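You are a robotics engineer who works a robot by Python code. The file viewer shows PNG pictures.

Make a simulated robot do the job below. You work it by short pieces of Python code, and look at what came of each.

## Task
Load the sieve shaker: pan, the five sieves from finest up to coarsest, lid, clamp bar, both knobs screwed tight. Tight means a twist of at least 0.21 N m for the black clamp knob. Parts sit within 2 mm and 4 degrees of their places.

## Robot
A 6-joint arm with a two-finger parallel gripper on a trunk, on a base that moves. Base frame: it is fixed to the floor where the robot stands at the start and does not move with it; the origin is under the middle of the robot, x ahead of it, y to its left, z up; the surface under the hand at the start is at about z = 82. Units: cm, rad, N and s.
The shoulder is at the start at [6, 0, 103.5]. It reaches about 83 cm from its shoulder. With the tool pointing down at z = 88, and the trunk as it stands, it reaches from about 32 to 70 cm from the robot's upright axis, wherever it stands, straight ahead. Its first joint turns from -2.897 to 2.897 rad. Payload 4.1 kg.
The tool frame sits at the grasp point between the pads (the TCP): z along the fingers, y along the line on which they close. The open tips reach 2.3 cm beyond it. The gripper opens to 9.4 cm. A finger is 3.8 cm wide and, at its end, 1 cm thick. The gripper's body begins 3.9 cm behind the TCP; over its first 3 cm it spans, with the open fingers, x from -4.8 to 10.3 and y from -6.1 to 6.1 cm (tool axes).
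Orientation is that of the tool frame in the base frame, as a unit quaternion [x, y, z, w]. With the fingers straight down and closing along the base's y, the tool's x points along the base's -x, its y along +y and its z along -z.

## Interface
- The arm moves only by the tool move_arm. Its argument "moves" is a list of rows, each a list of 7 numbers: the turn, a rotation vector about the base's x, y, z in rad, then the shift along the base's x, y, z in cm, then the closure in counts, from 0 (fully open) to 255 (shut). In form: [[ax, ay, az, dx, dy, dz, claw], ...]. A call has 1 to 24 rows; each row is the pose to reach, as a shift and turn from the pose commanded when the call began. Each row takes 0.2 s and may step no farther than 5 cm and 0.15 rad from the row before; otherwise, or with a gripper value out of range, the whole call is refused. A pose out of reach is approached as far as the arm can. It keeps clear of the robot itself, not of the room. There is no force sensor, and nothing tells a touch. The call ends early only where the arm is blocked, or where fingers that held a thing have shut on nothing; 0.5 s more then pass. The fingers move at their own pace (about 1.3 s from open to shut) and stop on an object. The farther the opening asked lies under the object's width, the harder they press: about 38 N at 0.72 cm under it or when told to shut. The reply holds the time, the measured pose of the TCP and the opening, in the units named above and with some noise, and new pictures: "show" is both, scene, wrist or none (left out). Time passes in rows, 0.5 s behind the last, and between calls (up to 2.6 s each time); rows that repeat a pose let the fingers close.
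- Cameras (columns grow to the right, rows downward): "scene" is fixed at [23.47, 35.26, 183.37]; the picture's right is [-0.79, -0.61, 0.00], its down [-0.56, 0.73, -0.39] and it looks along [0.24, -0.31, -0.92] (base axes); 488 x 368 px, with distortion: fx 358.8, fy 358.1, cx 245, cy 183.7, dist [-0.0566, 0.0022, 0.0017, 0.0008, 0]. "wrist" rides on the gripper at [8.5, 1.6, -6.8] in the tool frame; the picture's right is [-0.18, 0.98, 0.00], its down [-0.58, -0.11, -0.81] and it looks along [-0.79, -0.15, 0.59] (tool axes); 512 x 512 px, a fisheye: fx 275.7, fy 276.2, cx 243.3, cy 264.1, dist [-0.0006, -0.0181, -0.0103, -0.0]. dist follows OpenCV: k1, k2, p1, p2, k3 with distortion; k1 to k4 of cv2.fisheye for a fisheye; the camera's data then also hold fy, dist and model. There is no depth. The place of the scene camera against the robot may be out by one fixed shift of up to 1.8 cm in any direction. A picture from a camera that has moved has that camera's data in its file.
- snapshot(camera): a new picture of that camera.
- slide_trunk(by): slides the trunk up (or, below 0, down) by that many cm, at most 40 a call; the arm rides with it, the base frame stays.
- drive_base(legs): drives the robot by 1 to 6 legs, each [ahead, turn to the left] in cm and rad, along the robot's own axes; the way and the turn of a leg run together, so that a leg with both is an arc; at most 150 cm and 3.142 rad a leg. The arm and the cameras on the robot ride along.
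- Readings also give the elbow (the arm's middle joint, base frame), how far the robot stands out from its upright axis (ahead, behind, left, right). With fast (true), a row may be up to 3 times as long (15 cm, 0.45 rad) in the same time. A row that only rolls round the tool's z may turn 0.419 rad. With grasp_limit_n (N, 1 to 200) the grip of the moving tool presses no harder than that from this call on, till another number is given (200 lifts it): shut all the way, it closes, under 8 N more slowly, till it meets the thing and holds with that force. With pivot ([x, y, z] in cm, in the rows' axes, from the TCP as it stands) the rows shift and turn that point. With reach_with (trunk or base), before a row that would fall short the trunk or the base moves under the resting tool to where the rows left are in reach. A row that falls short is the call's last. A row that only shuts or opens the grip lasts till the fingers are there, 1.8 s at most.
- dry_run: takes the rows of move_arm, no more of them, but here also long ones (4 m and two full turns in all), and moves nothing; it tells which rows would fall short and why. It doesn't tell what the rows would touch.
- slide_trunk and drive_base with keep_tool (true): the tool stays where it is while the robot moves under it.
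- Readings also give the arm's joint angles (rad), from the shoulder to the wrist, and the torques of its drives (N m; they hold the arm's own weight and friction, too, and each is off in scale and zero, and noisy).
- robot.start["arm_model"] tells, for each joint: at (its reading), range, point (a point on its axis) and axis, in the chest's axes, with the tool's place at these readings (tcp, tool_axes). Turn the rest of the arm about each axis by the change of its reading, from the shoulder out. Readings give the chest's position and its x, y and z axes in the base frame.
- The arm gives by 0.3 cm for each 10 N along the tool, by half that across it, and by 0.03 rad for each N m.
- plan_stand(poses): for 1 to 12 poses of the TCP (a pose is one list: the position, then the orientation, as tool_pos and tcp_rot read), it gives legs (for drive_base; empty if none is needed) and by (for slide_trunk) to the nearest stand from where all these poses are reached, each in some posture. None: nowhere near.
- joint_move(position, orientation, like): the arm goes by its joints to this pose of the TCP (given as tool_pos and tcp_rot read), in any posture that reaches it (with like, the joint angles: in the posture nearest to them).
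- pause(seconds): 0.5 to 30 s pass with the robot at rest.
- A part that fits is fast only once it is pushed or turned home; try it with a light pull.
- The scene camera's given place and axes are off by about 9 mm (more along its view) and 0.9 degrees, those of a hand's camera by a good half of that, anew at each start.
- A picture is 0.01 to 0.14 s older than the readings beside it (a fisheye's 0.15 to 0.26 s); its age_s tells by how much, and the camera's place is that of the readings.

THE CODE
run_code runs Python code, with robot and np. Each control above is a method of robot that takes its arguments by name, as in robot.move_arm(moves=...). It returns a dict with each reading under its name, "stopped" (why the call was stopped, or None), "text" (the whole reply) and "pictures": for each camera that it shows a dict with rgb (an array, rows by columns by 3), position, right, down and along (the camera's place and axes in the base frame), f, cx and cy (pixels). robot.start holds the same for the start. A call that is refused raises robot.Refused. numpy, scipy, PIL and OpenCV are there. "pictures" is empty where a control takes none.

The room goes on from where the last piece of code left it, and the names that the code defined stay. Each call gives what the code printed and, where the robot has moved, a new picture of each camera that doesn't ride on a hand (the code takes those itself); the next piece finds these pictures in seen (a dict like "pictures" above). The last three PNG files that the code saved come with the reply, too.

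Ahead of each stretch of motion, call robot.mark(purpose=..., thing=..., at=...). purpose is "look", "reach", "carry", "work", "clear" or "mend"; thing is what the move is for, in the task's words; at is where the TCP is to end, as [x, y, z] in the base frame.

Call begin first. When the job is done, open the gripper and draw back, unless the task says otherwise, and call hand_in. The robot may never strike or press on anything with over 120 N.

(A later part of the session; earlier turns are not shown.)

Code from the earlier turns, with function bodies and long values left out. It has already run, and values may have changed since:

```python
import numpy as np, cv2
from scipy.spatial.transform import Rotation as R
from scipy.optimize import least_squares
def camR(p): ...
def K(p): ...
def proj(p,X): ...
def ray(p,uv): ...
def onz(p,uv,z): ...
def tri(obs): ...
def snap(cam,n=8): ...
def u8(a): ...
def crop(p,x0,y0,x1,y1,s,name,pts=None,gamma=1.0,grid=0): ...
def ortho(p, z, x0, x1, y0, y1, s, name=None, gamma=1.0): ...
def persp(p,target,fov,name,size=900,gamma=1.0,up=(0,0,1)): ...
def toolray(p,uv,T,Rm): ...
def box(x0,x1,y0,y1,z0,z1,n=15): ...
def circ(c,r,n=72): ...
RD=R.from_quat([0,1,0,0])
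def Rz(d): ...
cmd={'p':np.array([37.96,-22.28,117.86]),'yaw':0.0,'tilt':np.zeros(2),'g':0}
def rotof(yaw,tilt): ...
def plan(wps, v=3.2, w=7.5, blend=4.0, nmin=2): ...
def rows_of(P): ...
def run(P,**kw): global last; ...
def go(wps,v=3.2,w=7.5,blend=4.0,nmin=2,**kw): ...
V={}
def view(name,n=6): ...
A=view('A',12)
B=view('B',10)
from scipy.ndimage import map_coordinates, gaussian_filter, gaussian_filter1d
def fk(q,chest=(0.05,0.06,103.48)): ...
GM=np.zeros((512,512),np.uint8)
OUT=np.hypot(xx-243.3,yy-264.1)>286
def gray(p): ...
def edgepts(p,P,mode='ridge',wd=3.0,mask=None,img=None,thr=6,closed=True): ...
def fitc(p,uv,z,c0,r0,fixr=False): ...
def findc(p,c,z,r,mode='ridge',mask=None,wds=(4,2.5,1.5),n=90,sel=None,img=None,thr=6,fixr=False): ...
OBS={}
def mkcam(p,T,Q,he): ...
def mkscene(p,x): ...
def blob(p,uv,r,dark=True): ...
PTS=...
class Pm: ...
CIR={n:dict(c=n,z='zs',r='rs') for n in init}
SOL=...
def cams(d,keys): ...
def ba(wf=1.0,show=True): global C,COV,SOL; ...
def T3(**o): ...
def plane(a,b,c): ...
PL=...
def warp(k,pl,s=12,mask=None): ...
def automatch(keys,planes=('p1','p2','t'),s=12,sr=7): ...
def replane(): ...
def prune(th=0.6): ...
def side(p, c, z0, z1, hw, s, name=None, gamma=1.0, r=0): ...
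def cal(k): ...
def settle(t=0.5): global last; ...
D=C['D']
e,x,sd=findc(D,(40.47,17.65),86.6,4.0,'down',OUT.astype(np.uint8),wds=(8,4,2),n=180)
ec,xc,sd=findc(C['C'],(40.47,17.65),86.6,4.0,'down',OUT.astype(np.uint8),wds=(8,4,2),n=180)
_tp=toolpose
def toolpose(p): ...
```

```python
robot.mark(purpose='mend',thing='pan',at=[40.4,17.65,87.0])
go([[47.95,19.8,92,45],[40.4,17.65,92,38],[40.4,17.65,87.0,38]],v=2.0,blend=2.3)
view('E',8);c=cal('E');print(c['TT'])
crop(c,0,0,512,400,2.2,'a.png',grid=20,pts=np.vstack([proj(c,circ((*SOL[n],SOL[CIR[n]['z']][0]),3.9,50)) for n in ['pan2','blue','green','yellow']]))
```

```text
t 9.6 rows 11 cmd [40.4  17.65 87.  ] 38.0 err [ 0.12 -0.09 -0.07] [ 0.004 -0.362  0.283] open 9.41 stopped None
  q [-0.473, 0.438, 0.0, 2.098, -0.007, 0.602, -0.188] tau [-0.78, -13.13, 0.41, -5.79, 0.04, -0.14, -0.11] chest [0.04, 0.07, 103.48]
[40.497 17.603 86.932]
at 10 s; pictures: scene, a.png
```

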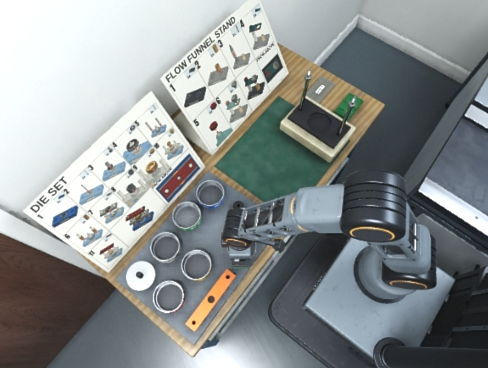

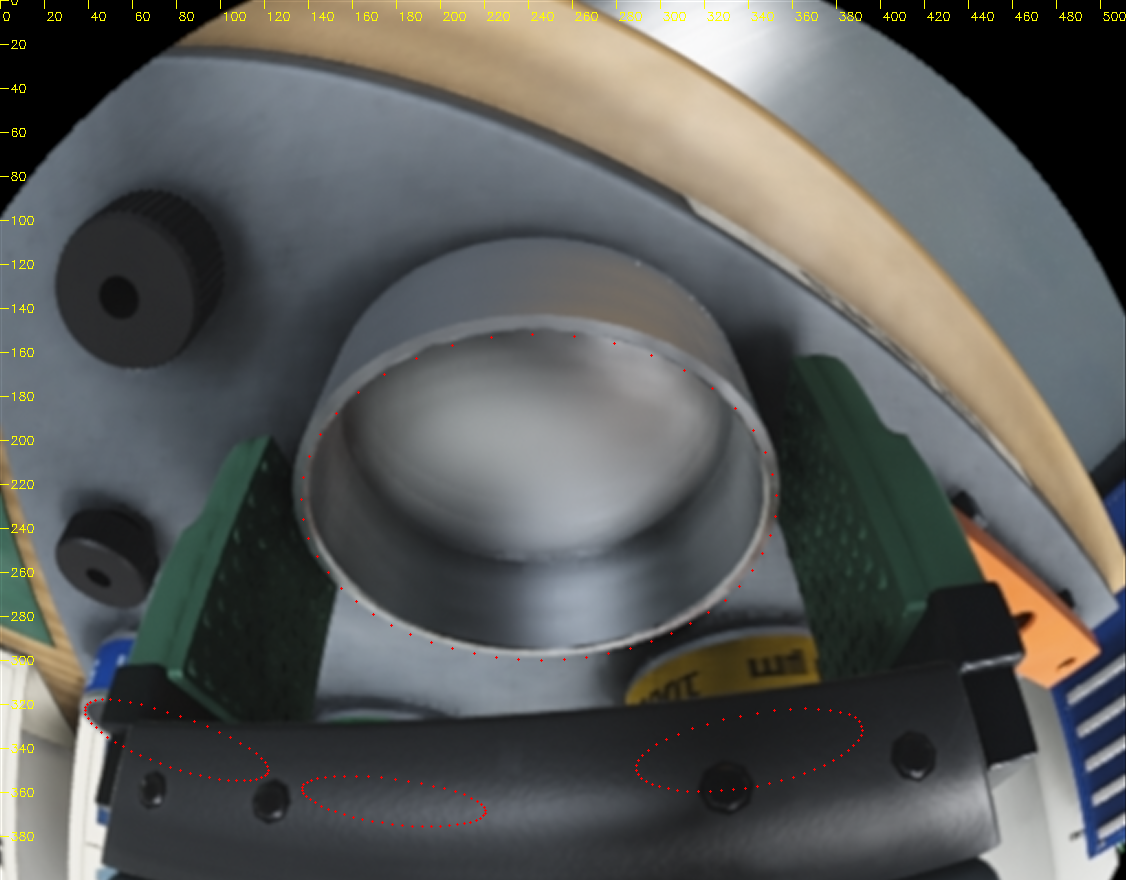

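```python
def grip(g,**kw):
    return run(np.array([np.r_[cmd['p'],cmd['yaw'],g,cmd['tilt']]]),**kw)
robot.mark(purpose='reach',thing='pan',at=[40.4,17.65,87.0])
grip(255,grasp_limit_n=20)
view('F',8);c=cal('F');print(c['TT'])
crop(c,0,0,512,400,2.2,'a.png',grid=20,pts=np.vstack([proj(c,circ((*SOL[n],SOL[CIR[n]['z']][0]),3.9,50)) for n in ['pan2','blue']]+[proj(c,SOL['X'][n]) for n in('k1','k2','b3')]))
```

```text
t 11.0 rows 1 cmd [40.4  17.65 87.  ] 38.0 err [ 0.12 -0.07 -0.08] [ 0.004 -0.362  0.283] open 7.83 stopped None
  q [-0.473, 0.438, 0.0, 2.096, -0.005, 0.602, -0.188] tau [-1.34, -12.75, 0.19, -5.33, -0.12, 0.14, 0.01] chest [0.04, 0.07, 103.48]
[40.522 17.635 86.939]
at 11 s; pictures: scene, a.png
```

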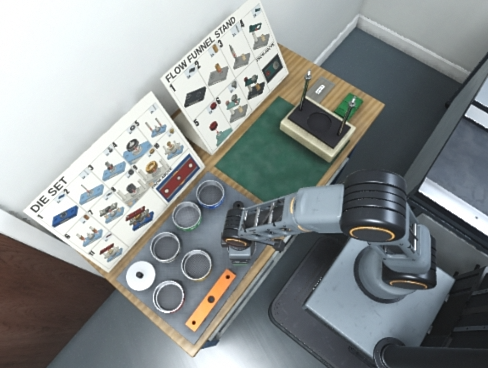

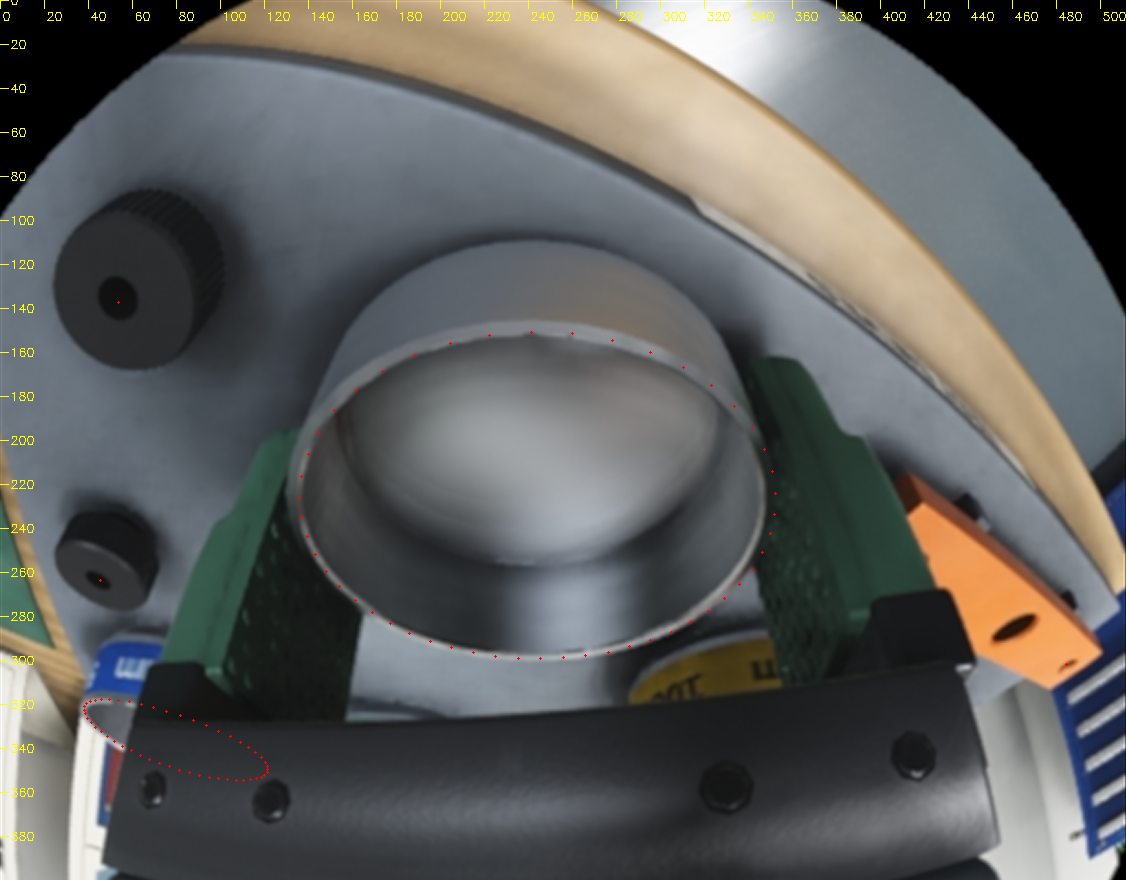

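```python
robot.mark(purpose='carry',thing='pan',at=[45.6,-28,91.5])
go([[40.4,17.65,96,38],[45.6,-14,107,-30],[45.6,-28,107,-40],[45.6,-28,104,-40]],v=3.6,w=7.5,blend=[5,8,3])
settle()
view('G',10);c=cal('G');print(c['TT'])
RN=np.array([38.35,-27.75]);RF=np.array([52.8,-28.2])
crop(c,0,0,512,400,2.2,'a.png',grid=20,gamma=0.7,pts=np.vstack([proj(c,circ((45.6,-27.98,88),3.75,30))]+[proj(c,circ((*q,z),r,12)) for q in(RN,RF) for z,r in((88,.4),(104.2,.9),(106.6,.3))]))
SG=snap('scene',10);crop(SG,265,30,405,175,7,'b.png',grid=10,gamma=0.8)
```

```text
t 15.2 rows 19 cmd [ 45.6 -28.  104. ] -40.0 err [ 0.   -0.18 -0.2 ] [ 0.108 -0.039  0.269] open 7.83 stopped None
  q [0.618, 0.414, 0.0, 1.534, 0.002, 1.196, 0.075] tau [-1.12, -15.17, 0.23, -7.95, 0.0, -0.09, -0.05] chest [0.04, 0.06, 103.48]
t 15.7 err [-0.01 -0.16 -0.18] fk [-0.016 -0.01  -0.125] open 7.83 tau [-1.24, -15.98, 0.21, -8.18, 0.0, 0.05, 0.0]
[ 45.544 -28.052 103.856]
at 16 s; pictures: scene, a.png, b.png
```

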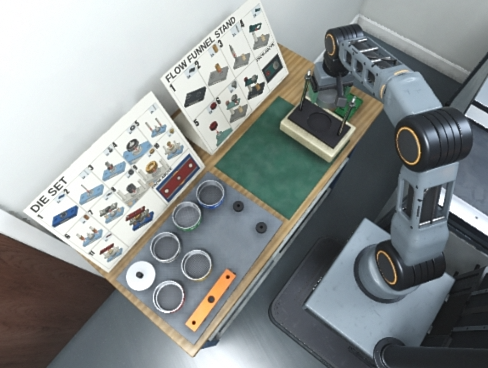

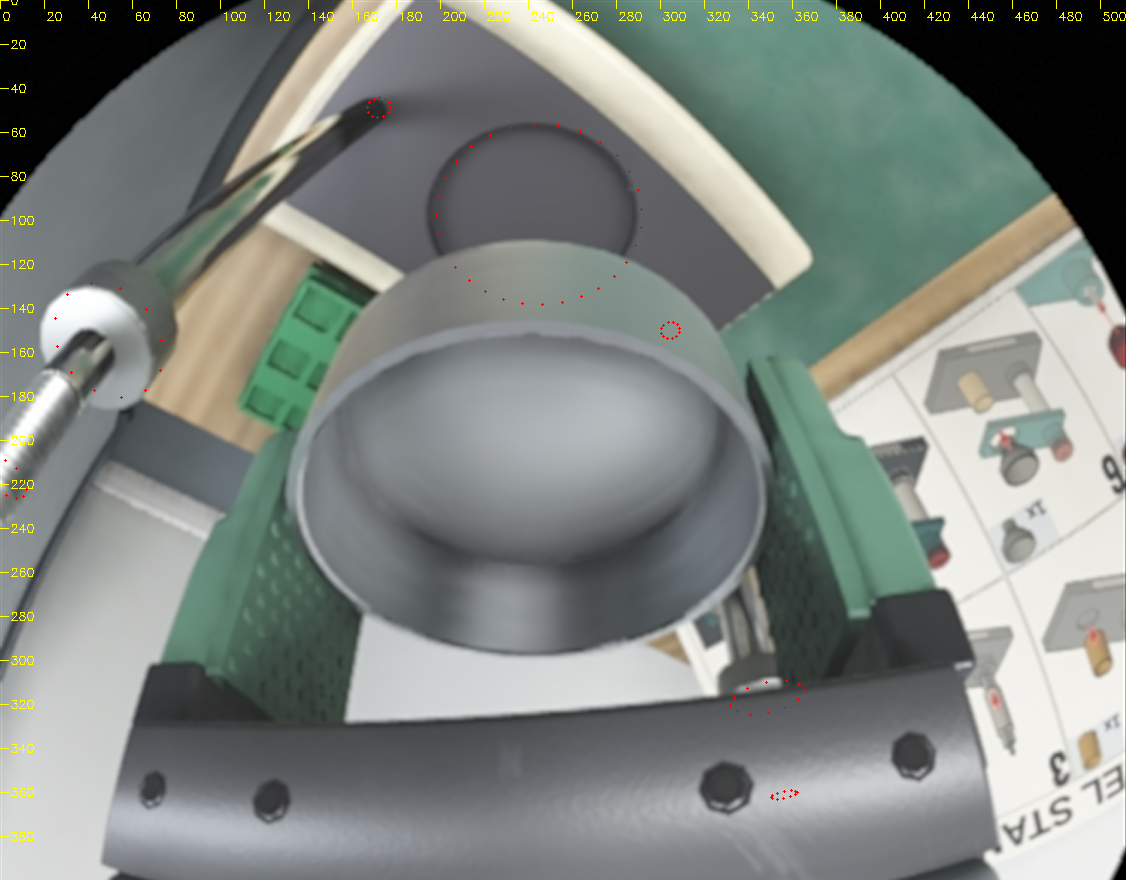

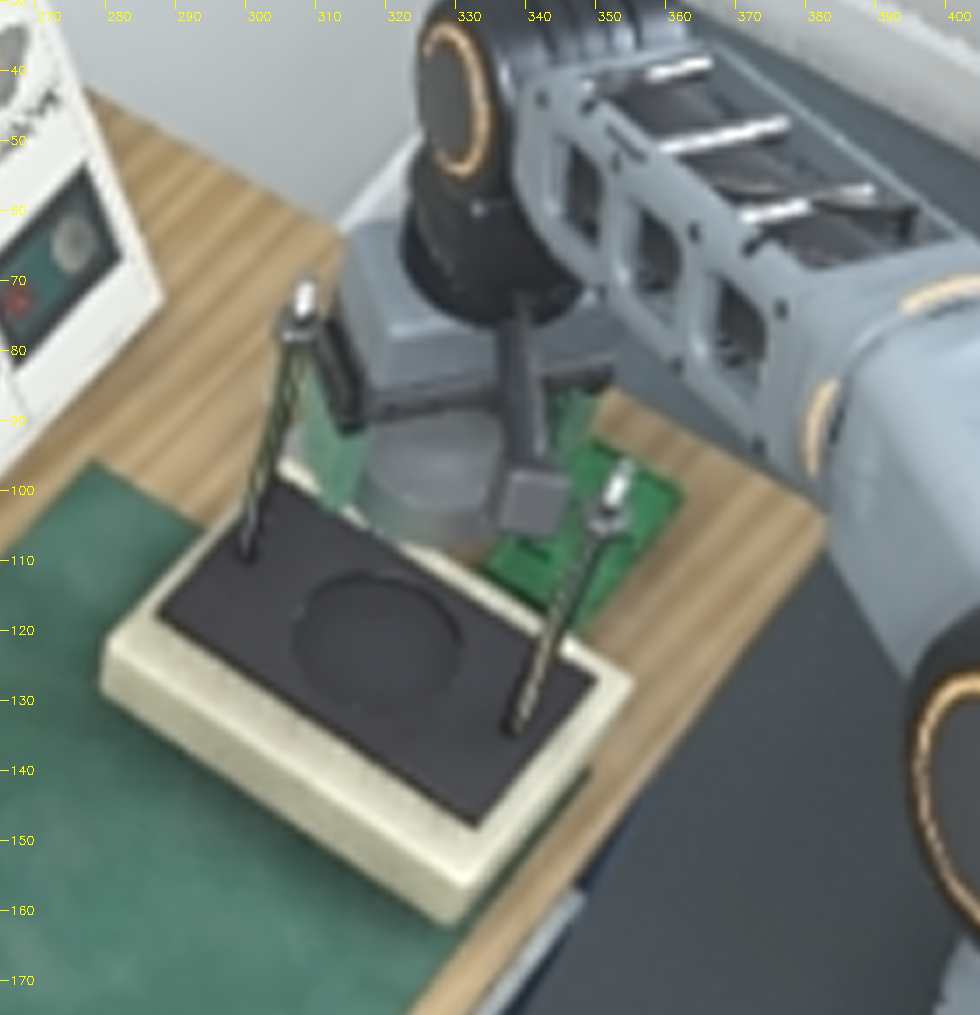

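```python
GM2=np.zeros((512,512),np.uint8)
cv2.fillPoly(GM2,[np.array([(118,194),(133,190),(155,142),(190,116),(240,105),(290,114),(322,140),(338,159),(362,160),(382,192),(396,195),(421,265),(433,267),(462,400),(462,511),(38,511),(45,330),(64,298),(95,235)])],1);GM2[OUT]=1
V['G']['mask']=GM2;V['F']['mask']=GM2
G=C['G'];F=C['F']
crop(G,180,40,310,140,8,'a.png',grid=10,gamma=0.7)
crop(G,0,100,110,250,7,'b.png',grid=10)
o=crop(F,10,70,130,290,5,'c.png',grid=10,gamma=0.5)
```

```text
at 16 s; pictures: a.png, b.png, c.png
```

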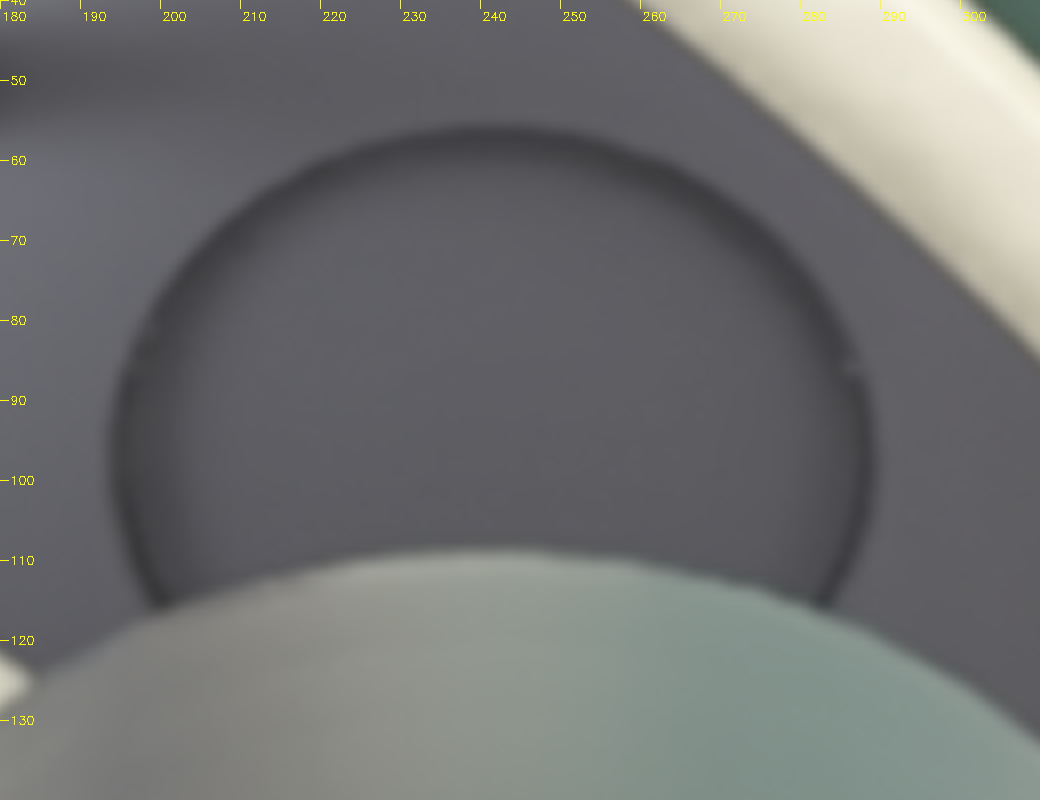

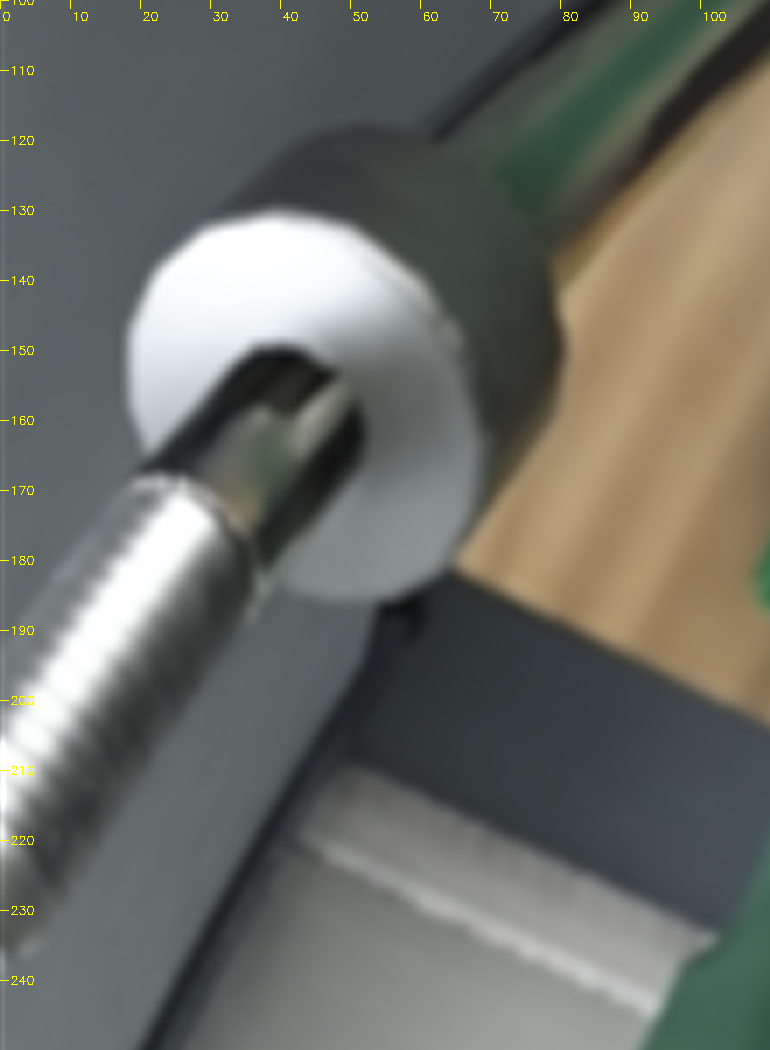

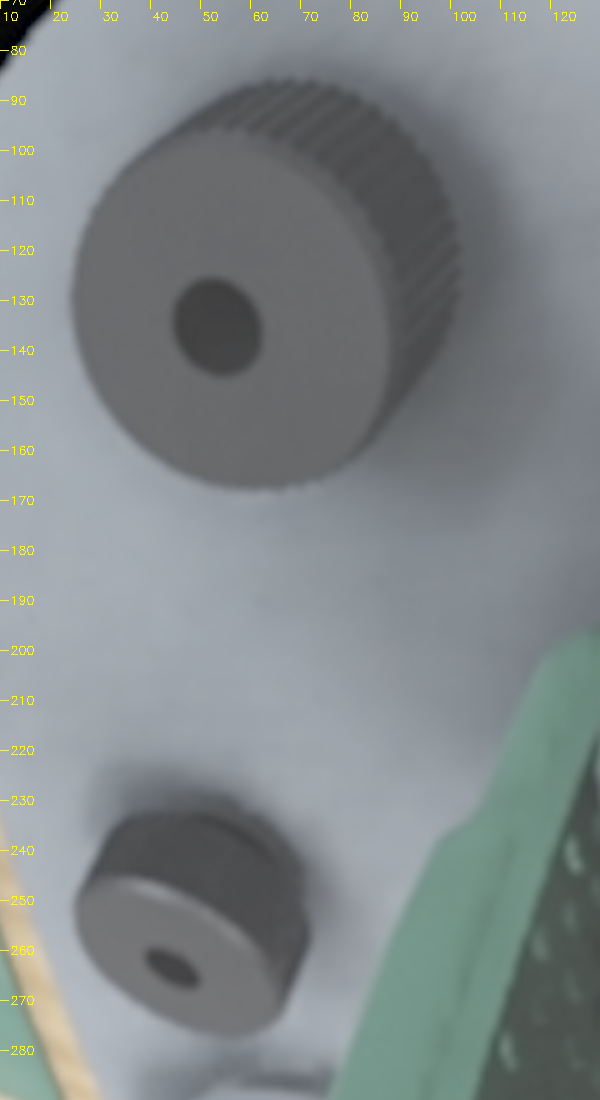

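```python
PTS['k1']['F']=np.array([44.5,263.7]);PTS['k2']['F']=np.array([53.5,135.4])
for k in '0G':
    e,x,sd=findc(C[k],(45.5,-28.1),88,3.85,'up',V[k].get('mask',GM),wds=(4,2.5,1.5),thr=2);OBS[k,'rec']=e;print(k,len(e),x,sd)
CIR['rec']=dict(c='rec',z='zrec',r='rrec');SOL.update(rec=x[:2],zrec=88.,rrec=x[2])
e,x,sd=findc(G,onz(G,(43,158),104.2)[0],104.2,0.9,'down',None,wds=(4,2.5,1.5),n=48,thr=4);OBS['G','cn']=e;print(x,sd,len(e))
e,x,sd=findc(C['0'],onz(C['0'],(174,126.8),104.2)[0],104.2,0.9,'abs',None,wds=(2,1.5,1),n=48,thr=4);OBS['0','cn']=e;print(x,sd,len(e))
CIR['cn']=dict(c='cn',z='zc',r='rc');SOL.update(cn=x[:2],zc=104.2,rc=0.9)
e,x,sd=findc(C['0'],onz(C['0'],(214.8,244.5),104.2)[0],104.2,0.9,'abs',None,wds=(2,1.5,1),n=48,thr=4);OBS['0','cf']=e;print(x,sd,len(e))
CIR['cf']=dict(c='cf',z='zc',r='rc');SOL.update(cf=x[:2])
automatch('0ABDGS');ba(1,False);automatch('0ABDGS');ba(1,False);prune();replane();ba(0.001);ba(1)
crop(C['0'],150,90,250,275,6,'a.png',pts=np.vstack([OBS['0',n] for n in('rec','cn','cf')]))
```

```text
0 82 [ 45.581 -27.974   3.831] 0.025739204281006543
G 54 [ 45.41  -28.178   3.843] 0.012186605283034925
[ 38.184 -27.989   0.975] 0.02067265379729017 38
[ 38.355 -27.798   1.002] 0.016522282623261383 35
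[ 52.767 -28.075   0.993] 0.061594651562124715 41
p1 83 0.04326505515640288 [72.425 21.445 94.103] [ 0.869 -0.    -0.495]
p2 77 0.03067652233675973 [ 72.903 -23.008  93.213] [-0.869 -0.001  0.494]
mat 24 81.93970320515389 0.026880016630464697
cost 135.45539255369096 3153
v0 [-0.     0.018 -0.035  0.121  0.087  0.072] +- [0.037 0.037 0.038 0.052 0.056 0.047]
vA [-0.126 -0.123  0.006 -0.095 -0.063 -0.066] +- [0.032 0.035 0.027 0.053 0.057 0.046]
vB [ 0.001  0.023 -0.044  0.038  0.03   0.083] +- [0.028 0.028 0.026 0.054 0.057 0.052]
vD [ 0.009 -0.002  0.013 -0.026 -0.053 -0.011] +- [0.029 0.029 0.029 0.05  0.06  0.055]
vF [0.042 0.038 0.001 0.002 0.007 0.021] +- [0.039 0.035 0.035 0.068 0.068 0.068]
vG [ 0.022 -0.005  0.064 -0.017 -0.017 -0.114] +- [0.04  0.039 0.043 0.059 0.057 0.059]
he [-0.741 -0.157  0.033  0.274  0.176  0.182] +- [0.06  0.076 0.474 0.048 0.066 0.131]
sc [ 0.586 -0.649  0.154  0.145 -0.708  0.405] +- [0.266 0.156 0.502 0.084 0.146 0.133]
fg [ 1.9   2.3  -2.51] +- [0.05 0.05 1.99]
blue [57.166 10.683] +- [0.087 0.099]
cf [ 52.328 -28.122] +- [0.099 0.095]
cn [ 38.    -27.801] +- [0.071 0.071]
green [58.13  20.002] +- [0.098 0.103]
grey [56.785 30.426] +- [0.112 0.108]
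pan [47.578 19.643] +- [0.087 0.084]
pan2 [40.206 17.46 ] +- [0.078 0.072]
rc [0.977] +- [0.006]
rec [ 45.197 -28.003] +- [0.09  0.082]
red [47.033 39.636] +- [0.12  0.104]
ro [3.938] +- [0.02]
rrec [3.824] +- [0.023]
rs [3.884] +- [0.008]
yellow [46.657 28.835] +- [0.1   0.089]
zc [104.981] +- [0.477]
zp [87.446] +- [0.476]
zrec [88.837] +- [0.499]
zs [87.344] +- [0.476]
{'k1': array([48.617,  8.392, 85.895]), 'k2': array([39.453,  9.452, 85.82 ]), 'b1': array([38.161, 26.064, 86.117]), 'b2': array([37.94 , 33.231, 86.088]), 'b3': array([37.705, 40.416, 86.114])}
{'0': (159, 0.07), 'A': (85, 0.09), 'B': (17, 0.11), 'F': (2, 0.14), 'G': (38, 0.07), 'S': (188, 0.07)}
fing [  6.946  -8.162  -5.97   -7.379   6.879  -7.117  -4.138  -3.543  10.387 -23.64  -12.172 -25.351  -0.828  -0.259  -0.291  -0.155   1.073   0.749]
cost 152.8348123493238 3153
v0 [-0.025 -0.01  -0.     0.135  0.086  0.083] +- [0.035 0.035 0.034 0.047 0.055 0.045]
vA [-0.165 -0.111  0.026 -0.088 -0.078 -0.067] +- [0.032 0.032 0.027 0.051 0.059 0.045]
vB [ 0.014  0.004 -0.045  0.031  0.02   0.077] +- [0.028 0.026 0.026 0.053 0.055 0.051]
vD [ 0.022 -0.02  -0.017 -0.043 -0.069 -0.025] +- [0.03  0.028 0.028 0.05  0.061 0.056]
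vF [ 0.019  0.027 -0.014  0.01   0.011  0.012] +- [0.035 0.032 0.035 0.068 0.068 0.067]
vG [ 0.048  0.113  0.054  0.016 -0.015 -0.085] +- [0.039 0.044 0.039 0.058 0.054 0.054]
he [-0.961 -0.16   0.726  0.239  0.192  0.11 ] +- [0.034 0.018 0.061 0.038 0.064 0.075]
sc [ 0.686 -0.545 -0.264  0.191 -0.7    0.479] +- [0.248 0.149 0.173 0.082 0.145 0.078]
fg [ 1.807  2.294 -2.756] +- [0.028 0.05  0.062]
blue [57.387 10.825] +- [0.051 0.039]
cf [ 52.552 -28.113] +- [0.074 0.05 ]
cn [ 38.208 -27.814] +- [0.046 0.044]
green [58.344 20.175] +- [0.053 0.045]
grey [56.985 30.633] +- [0.056 0.057]
pan [47.76  19.803] +- [0.044 0.04 ]
pan2 [40.361 17.607] +- [0.041 0.038]
rc [0.975] +- [0.006]
rec [ 45.398 -27.991] +- [0.068 0.053]
red [47.191 39.868] +- [0.054 0.068]
ro [3.953] +- [0.02]
rrec [3.821] +- [0.023]
rs [3.897] +- [0.007]
yellow [46.827 29.028] +- [0.046 0.049]
zc [104.289] +- [0.081]
zp [86.698] +- [0.074]
zrec [88.156] +- [0.162]
zs [86.595] +- [0.071]
{'k1': array([48.81 ,  8.519, 85.154]), 'k2': array([39.628,  9.569, 85.081]), 'b1': array([38.304, 26.232, 85.374]), 'b2': array([38.074, 33.423, 85.345]), 'b3': array([37.829, 40.633, 85.371])}
{'0': (159, 0.07), 'A': (85, 0.09), 'B': (17, 0.12), 'F': (2, 0.14), 'G': (38, 0.06), 'S': (188, 0.07)}
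fing [ 0.606  0.055 -0.564 -0.308  1.579 -0.374 -0.239  2.632 -0.024 -0.526 -0.307  0.561 -0.744 -0.213 -0.081 -0.21   1.101  0.892]
at 16 s; pictures: a.png
```

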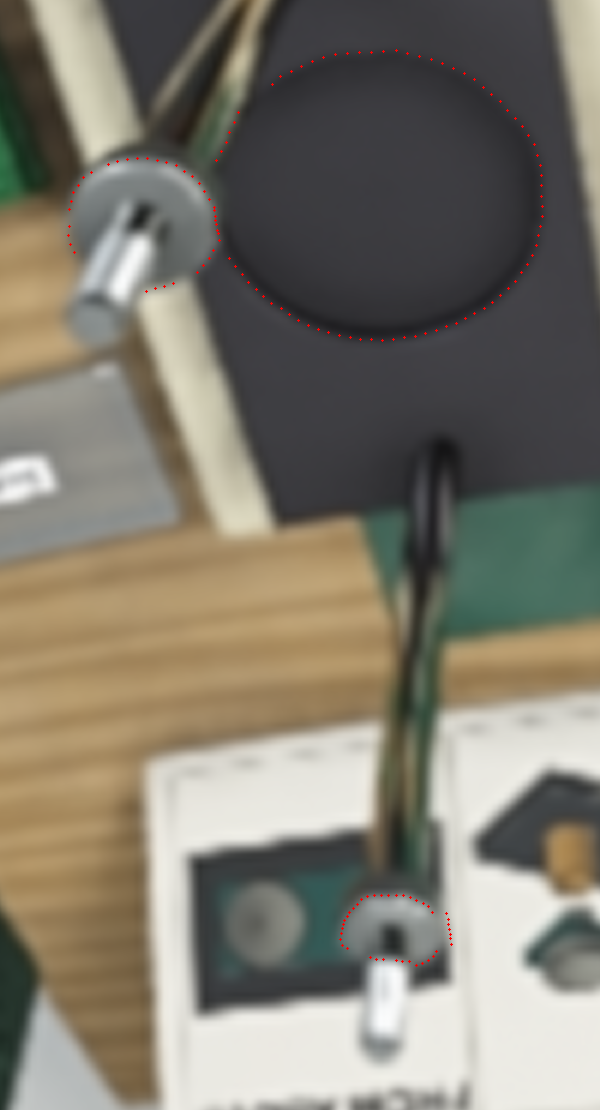

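```python
def upright(k):
    # camera in a frame with the TCP at the origin, z up, x = away from the camera, y = tool y
    return mkcam(V[k],np.zeros(3),RD,SOL['he'])
def arc(c,r,a0,a1,n):
    a=np.radians(np.linspace(a0,a1,n));return np.array(c)+r*np.c_[np.cos(a),np.sin(a),0*a]
def colimg(p):return p['rgb'].astype(np.float32)
def cedge(p,P,wd=3,thr=2,mask=None):
    uv=proj(p,P);t=np.gradient(uv,axis=0);n=np.c_[t[:,1],-t[:,0]];n/=np.linalg.norm(n,axis=1)[:,None];g=colimg(p);ds=np.arange(-wd-3,wd+3.01,0.1);out=[];keep=[]
    for j,(a,b) in enumerate(zip(uv,n)):
        if not(3<a[0]<g.shape[1]-4 and 3<a[1]<g.shape[0]-4):continue
        if mask is not None and mask[int(round(a[1])),int(round(a[0]))]:continue
        q=(a+ds[:,None]*b).astype(np.float32);v=cv2.remap(g,q[None,:,0],q[None,:,1],cv2.INTER_CUBIC)[0].astype(float)
        r=np.linalg.norm(gaussian_filter1d(v,7,axis=0,order=1),axis=1)*10/1.73;i=30+np.argmax(r[30:-30])
        if r[i]>thr and 30<i<len(ds)-31:out.append(q[i]);keep.append(j)
    return np.array(out).reshape(-1,2),np.array(keep,int),n[keep]
def fitmodel(p,model,x0,sig,wds=(3,2,1.5),thr=2,mask=None):
    x=np.array(x0,float)
    for wd in wds:
        E=[cedge(p,P,wd,thr,mask) for P in model(x)]
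        def f(y):return np.concatenate([np.sum((proj(p,P[k])-e)*n,1)/0.5 for P,(e,k,n) in zip(model(y),E) if len(k)]+[(y-x0)/sig])
        o=least_squares(f,x,loss='cauchy',f_scale=1.5);x=o.x
    return x,np.vstack([e[0] for e in E]),np.median(abs(o.fun))*0.5*1.48
def heldm(x):
    Rt=R.from_rotvec([x[3],x[4],0]);c=x[:3];h=x[5];ro,ri=x[6:8]
    return [Rt.apply(P)+c for P in(arc((0,0,0),ro,-55,55,30),arc((0,0,0),ri,100,260,30),arc((0,0,0),ro,110,250,30),arc((0,0,-h),ro,122,215,30))]
for k in 'FG':
    u=upright(k)
    x,e,sd=fitmodel(u,heldm,[-0.05,0,-0.25,0,0,2.4,4.0,3.8],[1,1,1,.1,.1,1,.001,.1],wds=(3,2.5,2,1.5));print(k,x,np.degrees(x[3:5]),sd)
crop(u,110,90,380,320,4,'a.png',pts=np.vstack([proj(u,P) for P in heldm(x)]))
```

```text
F [ 0.194 -0.052 -0.527  0.022 -0.012  3.359  4.     3.995] [ 1.262 -0.664] 0.3898410356886811
G [-0.152 -0.015 -0.163 -0.01   0.06   2.639  4.     3.753] [-0.589  3.415] 0.6513817374995987
at 16 s; pictures: a.png
```

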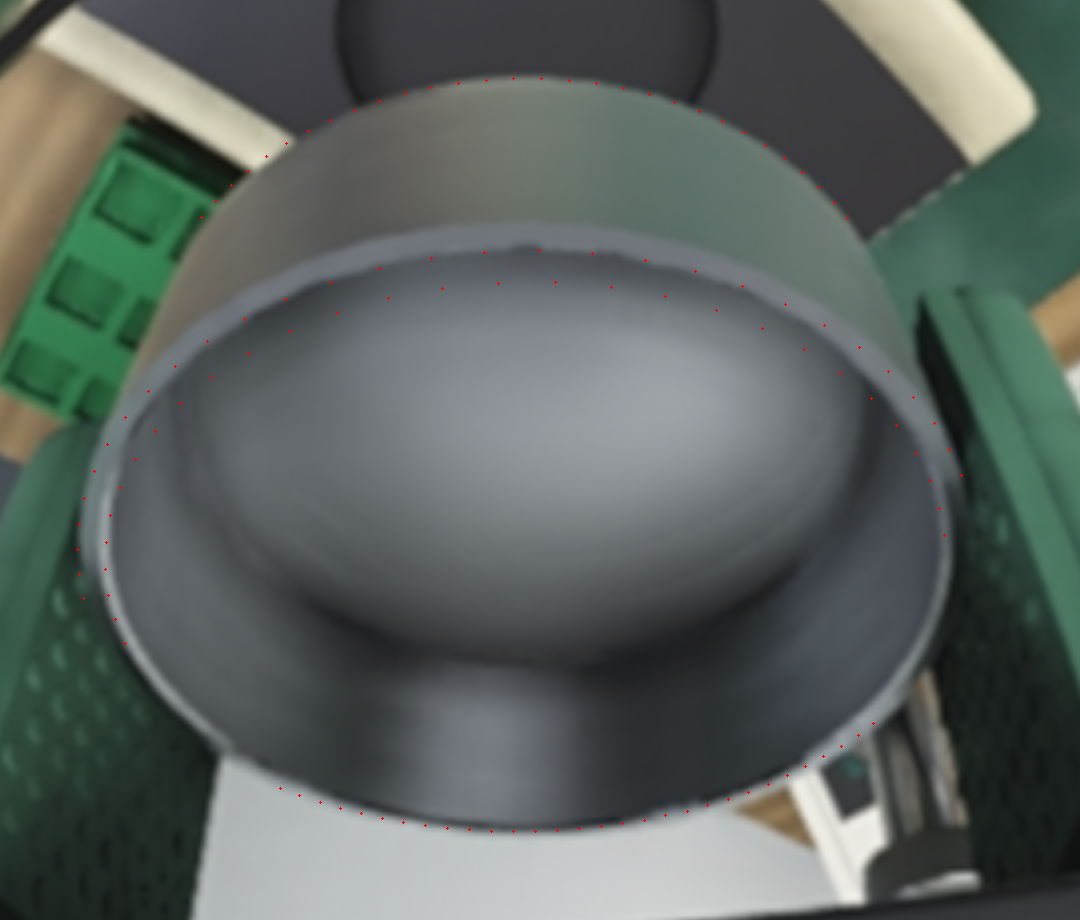

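```python
def fitpts(p,model,x0,sig,pts):
    x0=np.array(x0,float)
    def f(y):
        r=[]
        for P,q in zip(model(y),pts):
            uv=proj(p,P);a=uv[:-1];d=np.diff(uv,axis=0)
            for w in q:
                t=np.clip(np.sum((w-a)*d,1)/np.sum(d*d,1),0,1);i=np.argmin(np.linalg.norm(a+t[:,None]*d-w,axis=1));e=w-a[i]
                r.append((d[i,0]*e[1]-d[i,1]*e[0])/np.linalg.norm(d[i]))
        return np.r_[r,(y-x0)/sig]
    o=least_squares(f,x0);return o.x,o.fun
u=upright('G');sig=np.array([1,1,1,.05,.05,1,.001,.1])
x,r=fitpts(u,heldm,[-0.05,0,-0.25,0,0,2.4,4.0,3.8],sig,[np.array(a) for a in([(242.5,297.8),(185,287.5),(315,282)],[(242.5,152.2),(192.5,161),(295,161.8)],[(242.5,145),(197.5,152.5),(285,151.3),(160,173.8),(327.5,173.8)],[(242,109),(200,116),(283,116)])]);print(x,r)
x,e,sd=fitmodel(u,heldm,x,sig,wds=(1.5,1.5,1.2));print(x,np.degrees(x[3:5]),sd);xG=x
crop(u,110,90,380,320,4,'a.png',pts=np.vstack([proj(u,P) for P in heldm(x)]))
x,e,sd=fitmodel(upright('F'),heldm,x,sig,wds=(2,1.5,1.2));print(x,np.degrees(x[3:5]),sd)
crop(upright('F'),110,90,380,320,4,'b.png',pts=np.vstack([proj(u,P) for P in heldm(x)]))
```

```text
[-0.142  0.052 -0.317  0.     0.006  2.701  4.     3.803] [-0.869  0.292  0.739 -0.169  0.256 -0.077  0.658  0.115  0.115 -0.943 -0.243 -0.572  1.126 -0.405 -0.092  0.052 -0.067  0.009  0.121  0.301 -0.     0.033]
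[-0.17  -0.019 -0.319  0.012  0.009  2.575  4.     3.804] [0.715 0.5  ] 0.29821436773869014
[-0.212 -0.006 -0.279  0.013  0.019  2.461  4.     3.789] [0.77  1.087] 0.30283456437448214
at 16 s; pictures: a.png, b.png
```

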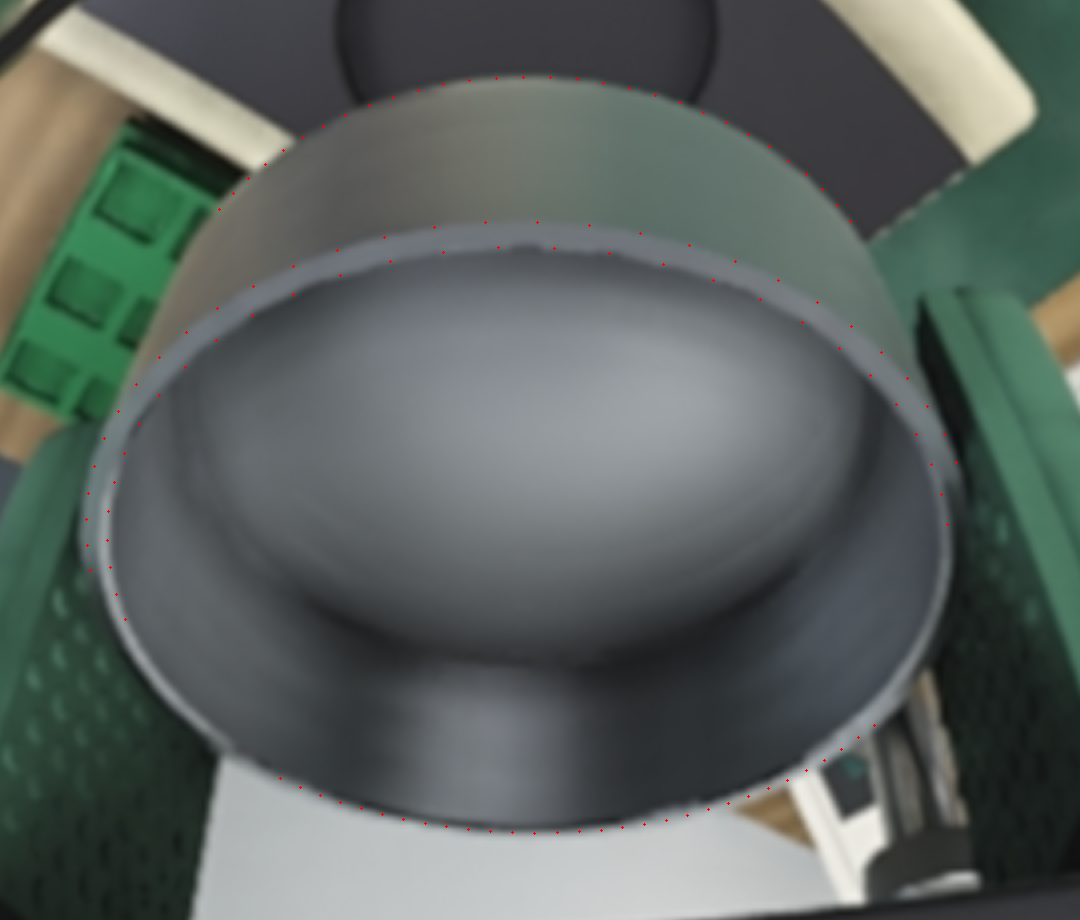

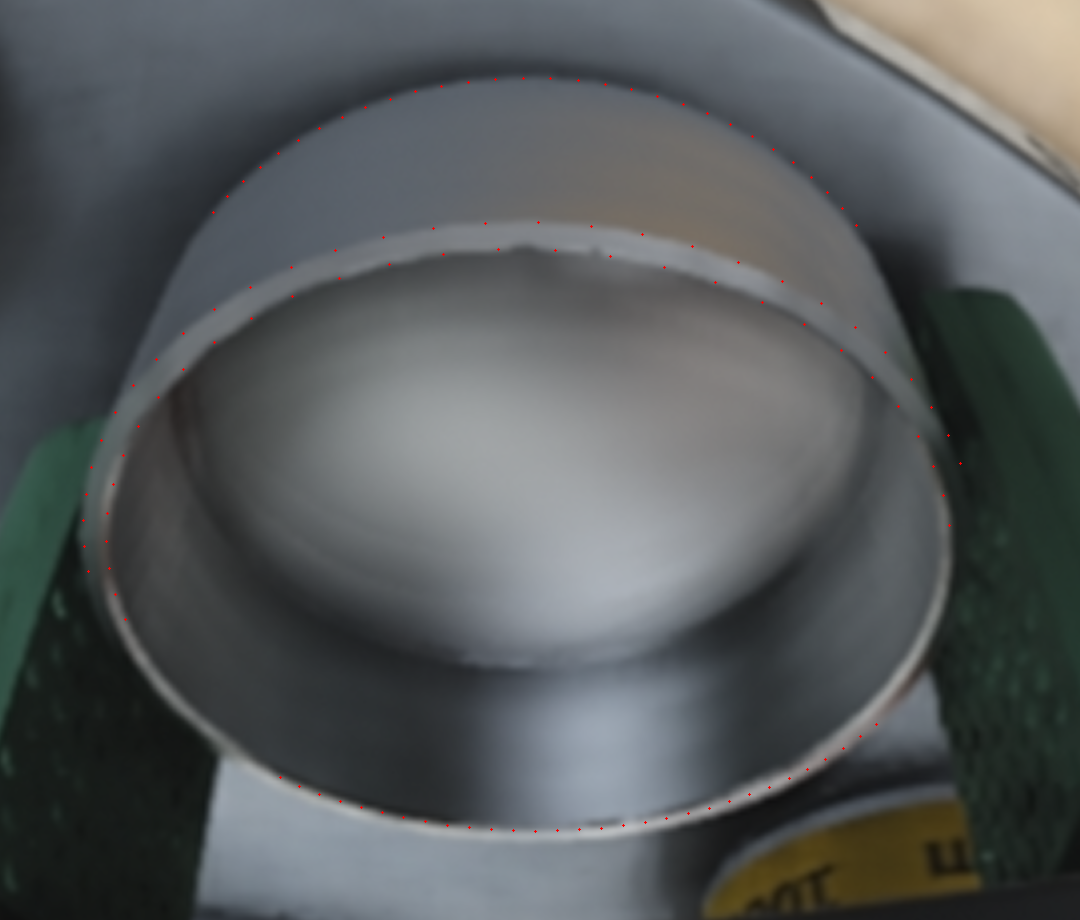

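```python
print(T3(v0=(410.5,48.5),vA=(236.5,15.5),vS=(282.5,221.8)),T3(vA=(216,214.5),vS=(207.7,171)),T3(vF=(508.5,276),vS=(194,344)))
go([[45.55,-28.14,93.4,-40]],v=2.2)
settle()
view('H',10);c=cal('H');V['H']['mask']=GM2;print(c['TT'])
crop(c,0,0,512,400,2.2,'a.png',grid=20,gamma=0.7,pts=np.vstack([proj(c,circ((*SOL['rec'],SOL['zrec'][0]),3.82,40))]))
SH=snap('scene',10);crop(SH,265,30,405,175,7,'b.png',grid=10,gamma=0.8)
```

```text
(array([35.942,  3.904, 82.587]), [array([ 0.18, -0.14]), array([-0.83,  0.22]), array([-0.09,  0.15])]) (array([63.591,  4.984, 83.388]), [array([-0.16,  0.09]), array([-0.01,  0.09])]) (array([34.517, 44.633, 83.433]), [array([ 0.1, -0.1]), array([-0.05, -0.04])])
t 17.4 rows 7 cmd [ 45.55 -28.14  93.4 ] -40.0 err [ 0.1  -0.12 -0.02] [ 0.108 -0.039  0.269] open 7.83 stopped None
  q [0.621, 0.552, 0.0, 1.656, 0.002, 0.934, 0.072] tau [-1.05, -17.22, -0.03, -7.63, 0.0, -0.13, -0.07] chest [0.05, 0.06, 103.48]
t 17.9 err [ 0.1  -0.12  0.02] fk [ 0.091 -0.095 -0.056] open 7.83 tau [-1.26, -16.95, -0.05, -7.23, -0.02, -0.01, -0.1]
[ 45.624 -28.22   93.376]
at 18 s; pictures: scene, a.png, b.png
```

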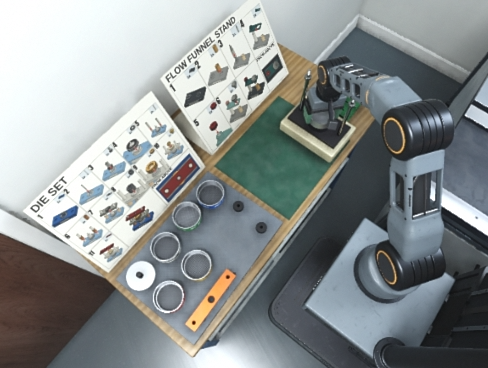

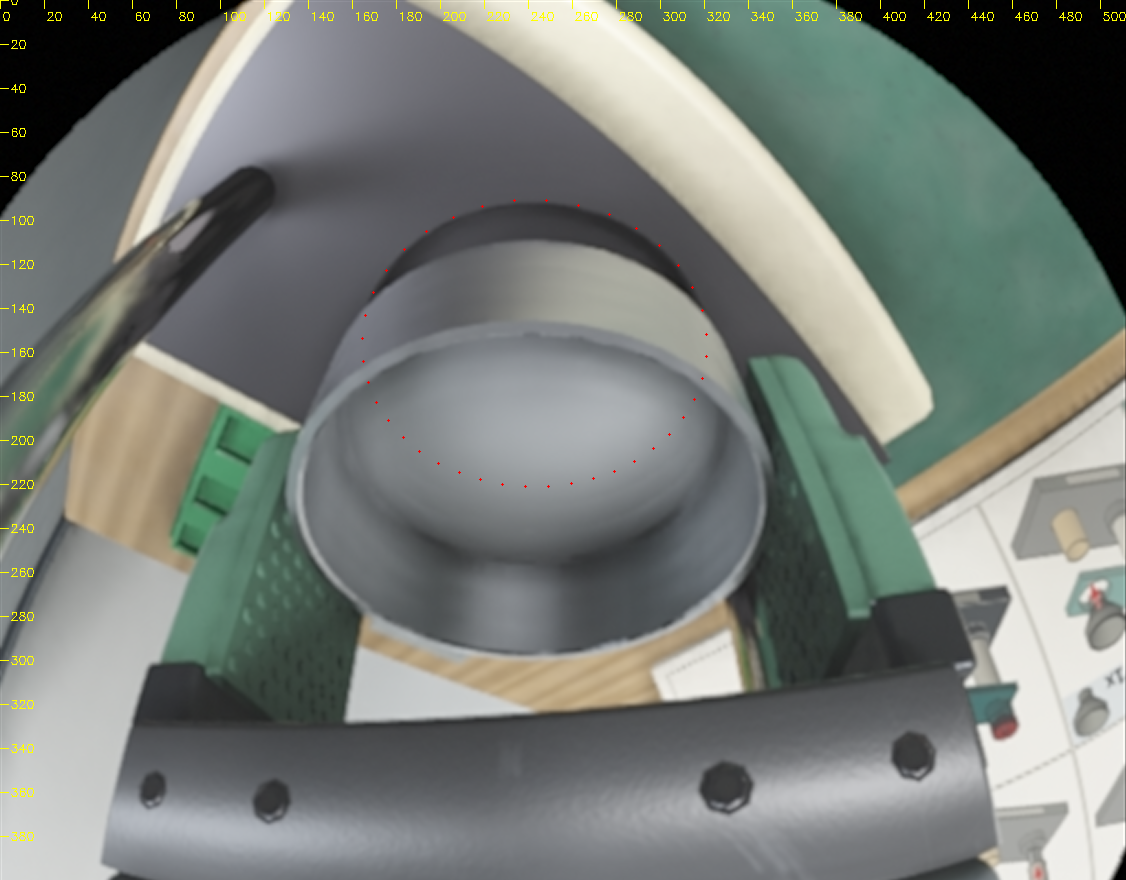

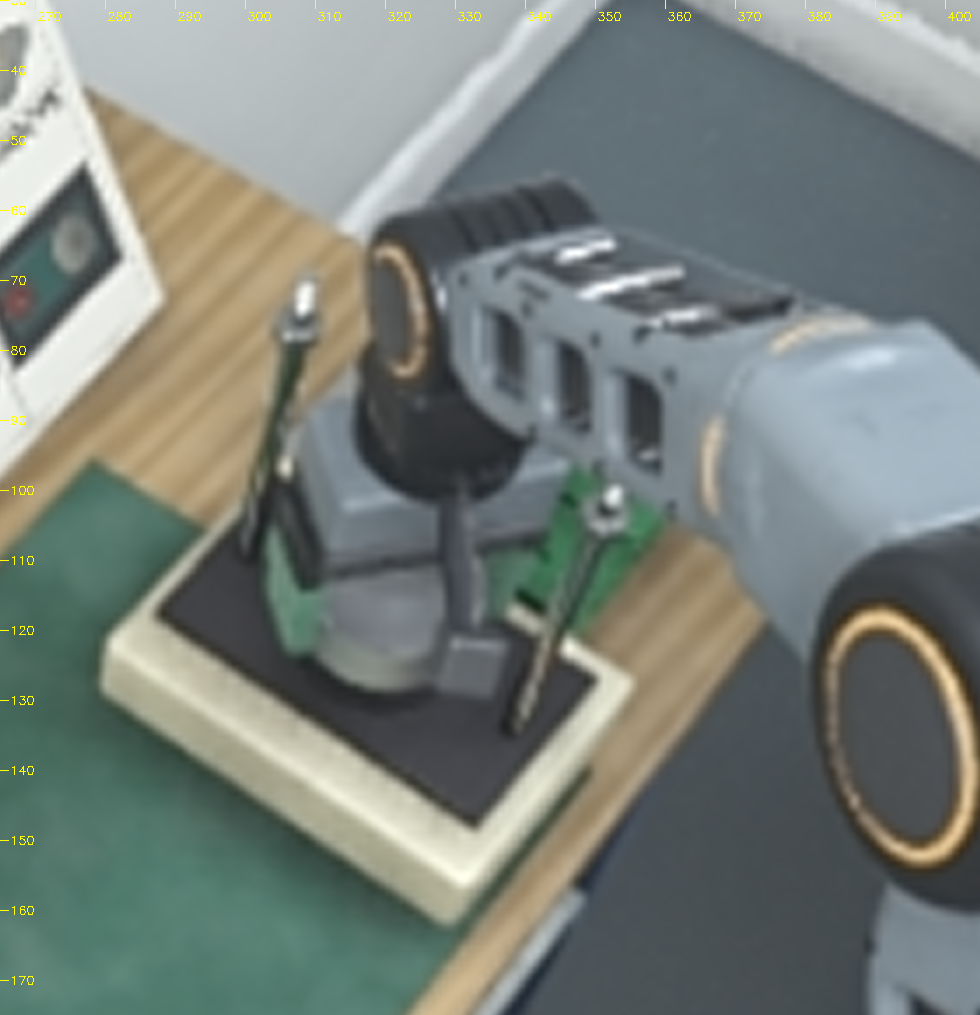

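```python
e,x,sd=findc(C['H'],SOL['rec'],SOL['zrec'][0],3.82,'up',GM2,wds=(4,2.5,1.5),thr=2,n=180,fixr=True);OBS['H','rec']=e;print(len(e),x,sd)
PL['t']=(np.array([0,0,81.95]),np.array([0,1.,0]),np.array([1.,0,0]),(-19.5,1.5,36,63))
automatch('0ABDGHS');ba(1,False);prune();replane();ba(1,False)
print({n:SOL[n] for n in('rec','zrec','rrec','he','vH','vG','cn','zc')})
H=C['H'];x,e,sd=fitmodel(upright('H'),heldm,xG,sig,wds=(2,1.5,1.2));print(x,sd)
def toworld(c,x):return c['TT']+(c['QQ']*RD.inv()).apply(x)
pb=toworld(H,x[:3]+R.from_rotvec([x[3],x[4],0]).apply([0,0,-3]));print(pb,SOL['rec']-pb[:2],H['TT'])
```

```text
58 [ 45.422 -28.032   3.82 ] 0.010211719206672729
p1 87 0.046507642382577506 [72.431 21.452 94.132] [-0.869  0.     0.495]
p2 77 0.0293667298046629 [ 72.825 -23.052  93.074] [-0.87  -0.001  0.494]
mat 23 81.93621893092877 0.027852758188708523
{'rec': array([ 45.361, -27.968]), 'zrec': array([88.321]), 'rrec': array([3.8]), 'he': array([-0.958, -0.162,  0.726,  0.004,  0.003,  0.002]), 'vH': array([-0.012,  0.01 , -0.018, -0.   , -0.   , -0.001]), 'vG': array([ 0.043,  0.104,  0.086,  0.   , -0.   , -0.001]), 'cn': array([ 38.208, -27.807]), 'zc': array([104.342])}
[-0.2   -0.032 -0.304  0.002  0.021  2.494  4.     3.81 ] 0.27050652255206353
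[ 45.394 -28.054  90.055] [-0.033  0.086] [ 45.611 -28.21   93.358]
at 18 s; pictures: none, as the robot has not moved
```

```python
go([[45.52,-28.06,92.4,-40],[45.52,-28.06,91.2,-40]],v=0.6,blend=0.4)
settle()
view('I',8);c=cal('I');V['I']['mask']=GM2;print(c['TT'])
x,e,sd=fitmodel(upright('I'),heldm,xG,sig,wds=(3,2,1.5,1.2));print(x,sd,toworld(c,x[:3]))
crop(c,0,0,512,400,2.2,'a.png',grid=20,gamma=0.7,pts=np.vstack([proj(upright('I'),P) for P in heldm(xG)]))
```

```text
t 19.4 rows 6 cmd [ 45.52 -28.06  91.2 ] -40.0 err [ 0.16 -0.17  0.07] [ 0.108 -0.039  0.269] open 7.83 stopped None
  q [0.618, 0.586, 0.0, 1.672, 0.002, 0.885, 0.073] tau [-1.03, -16.69, 0.47, -6.75, 0.11, -0.12, -0.07] chest [0.05, 0.06, 103.48]
t 19.9 err [ 0.16 -0.17  0.08] fk [ 0.152 -0.02   0.029] open 7.83 tau [-1.15, -16.91, 0.5, -6.93, -0.07, -0.03, -0.07]
[ 45.645 -28.124  91.248]
[-0.194 -0.038 -0.313 -0.     0.02   2.474  4.     3.81 ] 0.34324557636486236 [ 45.472 -28.028  90.935]
at 20 s; pictures: scene, a.png
```

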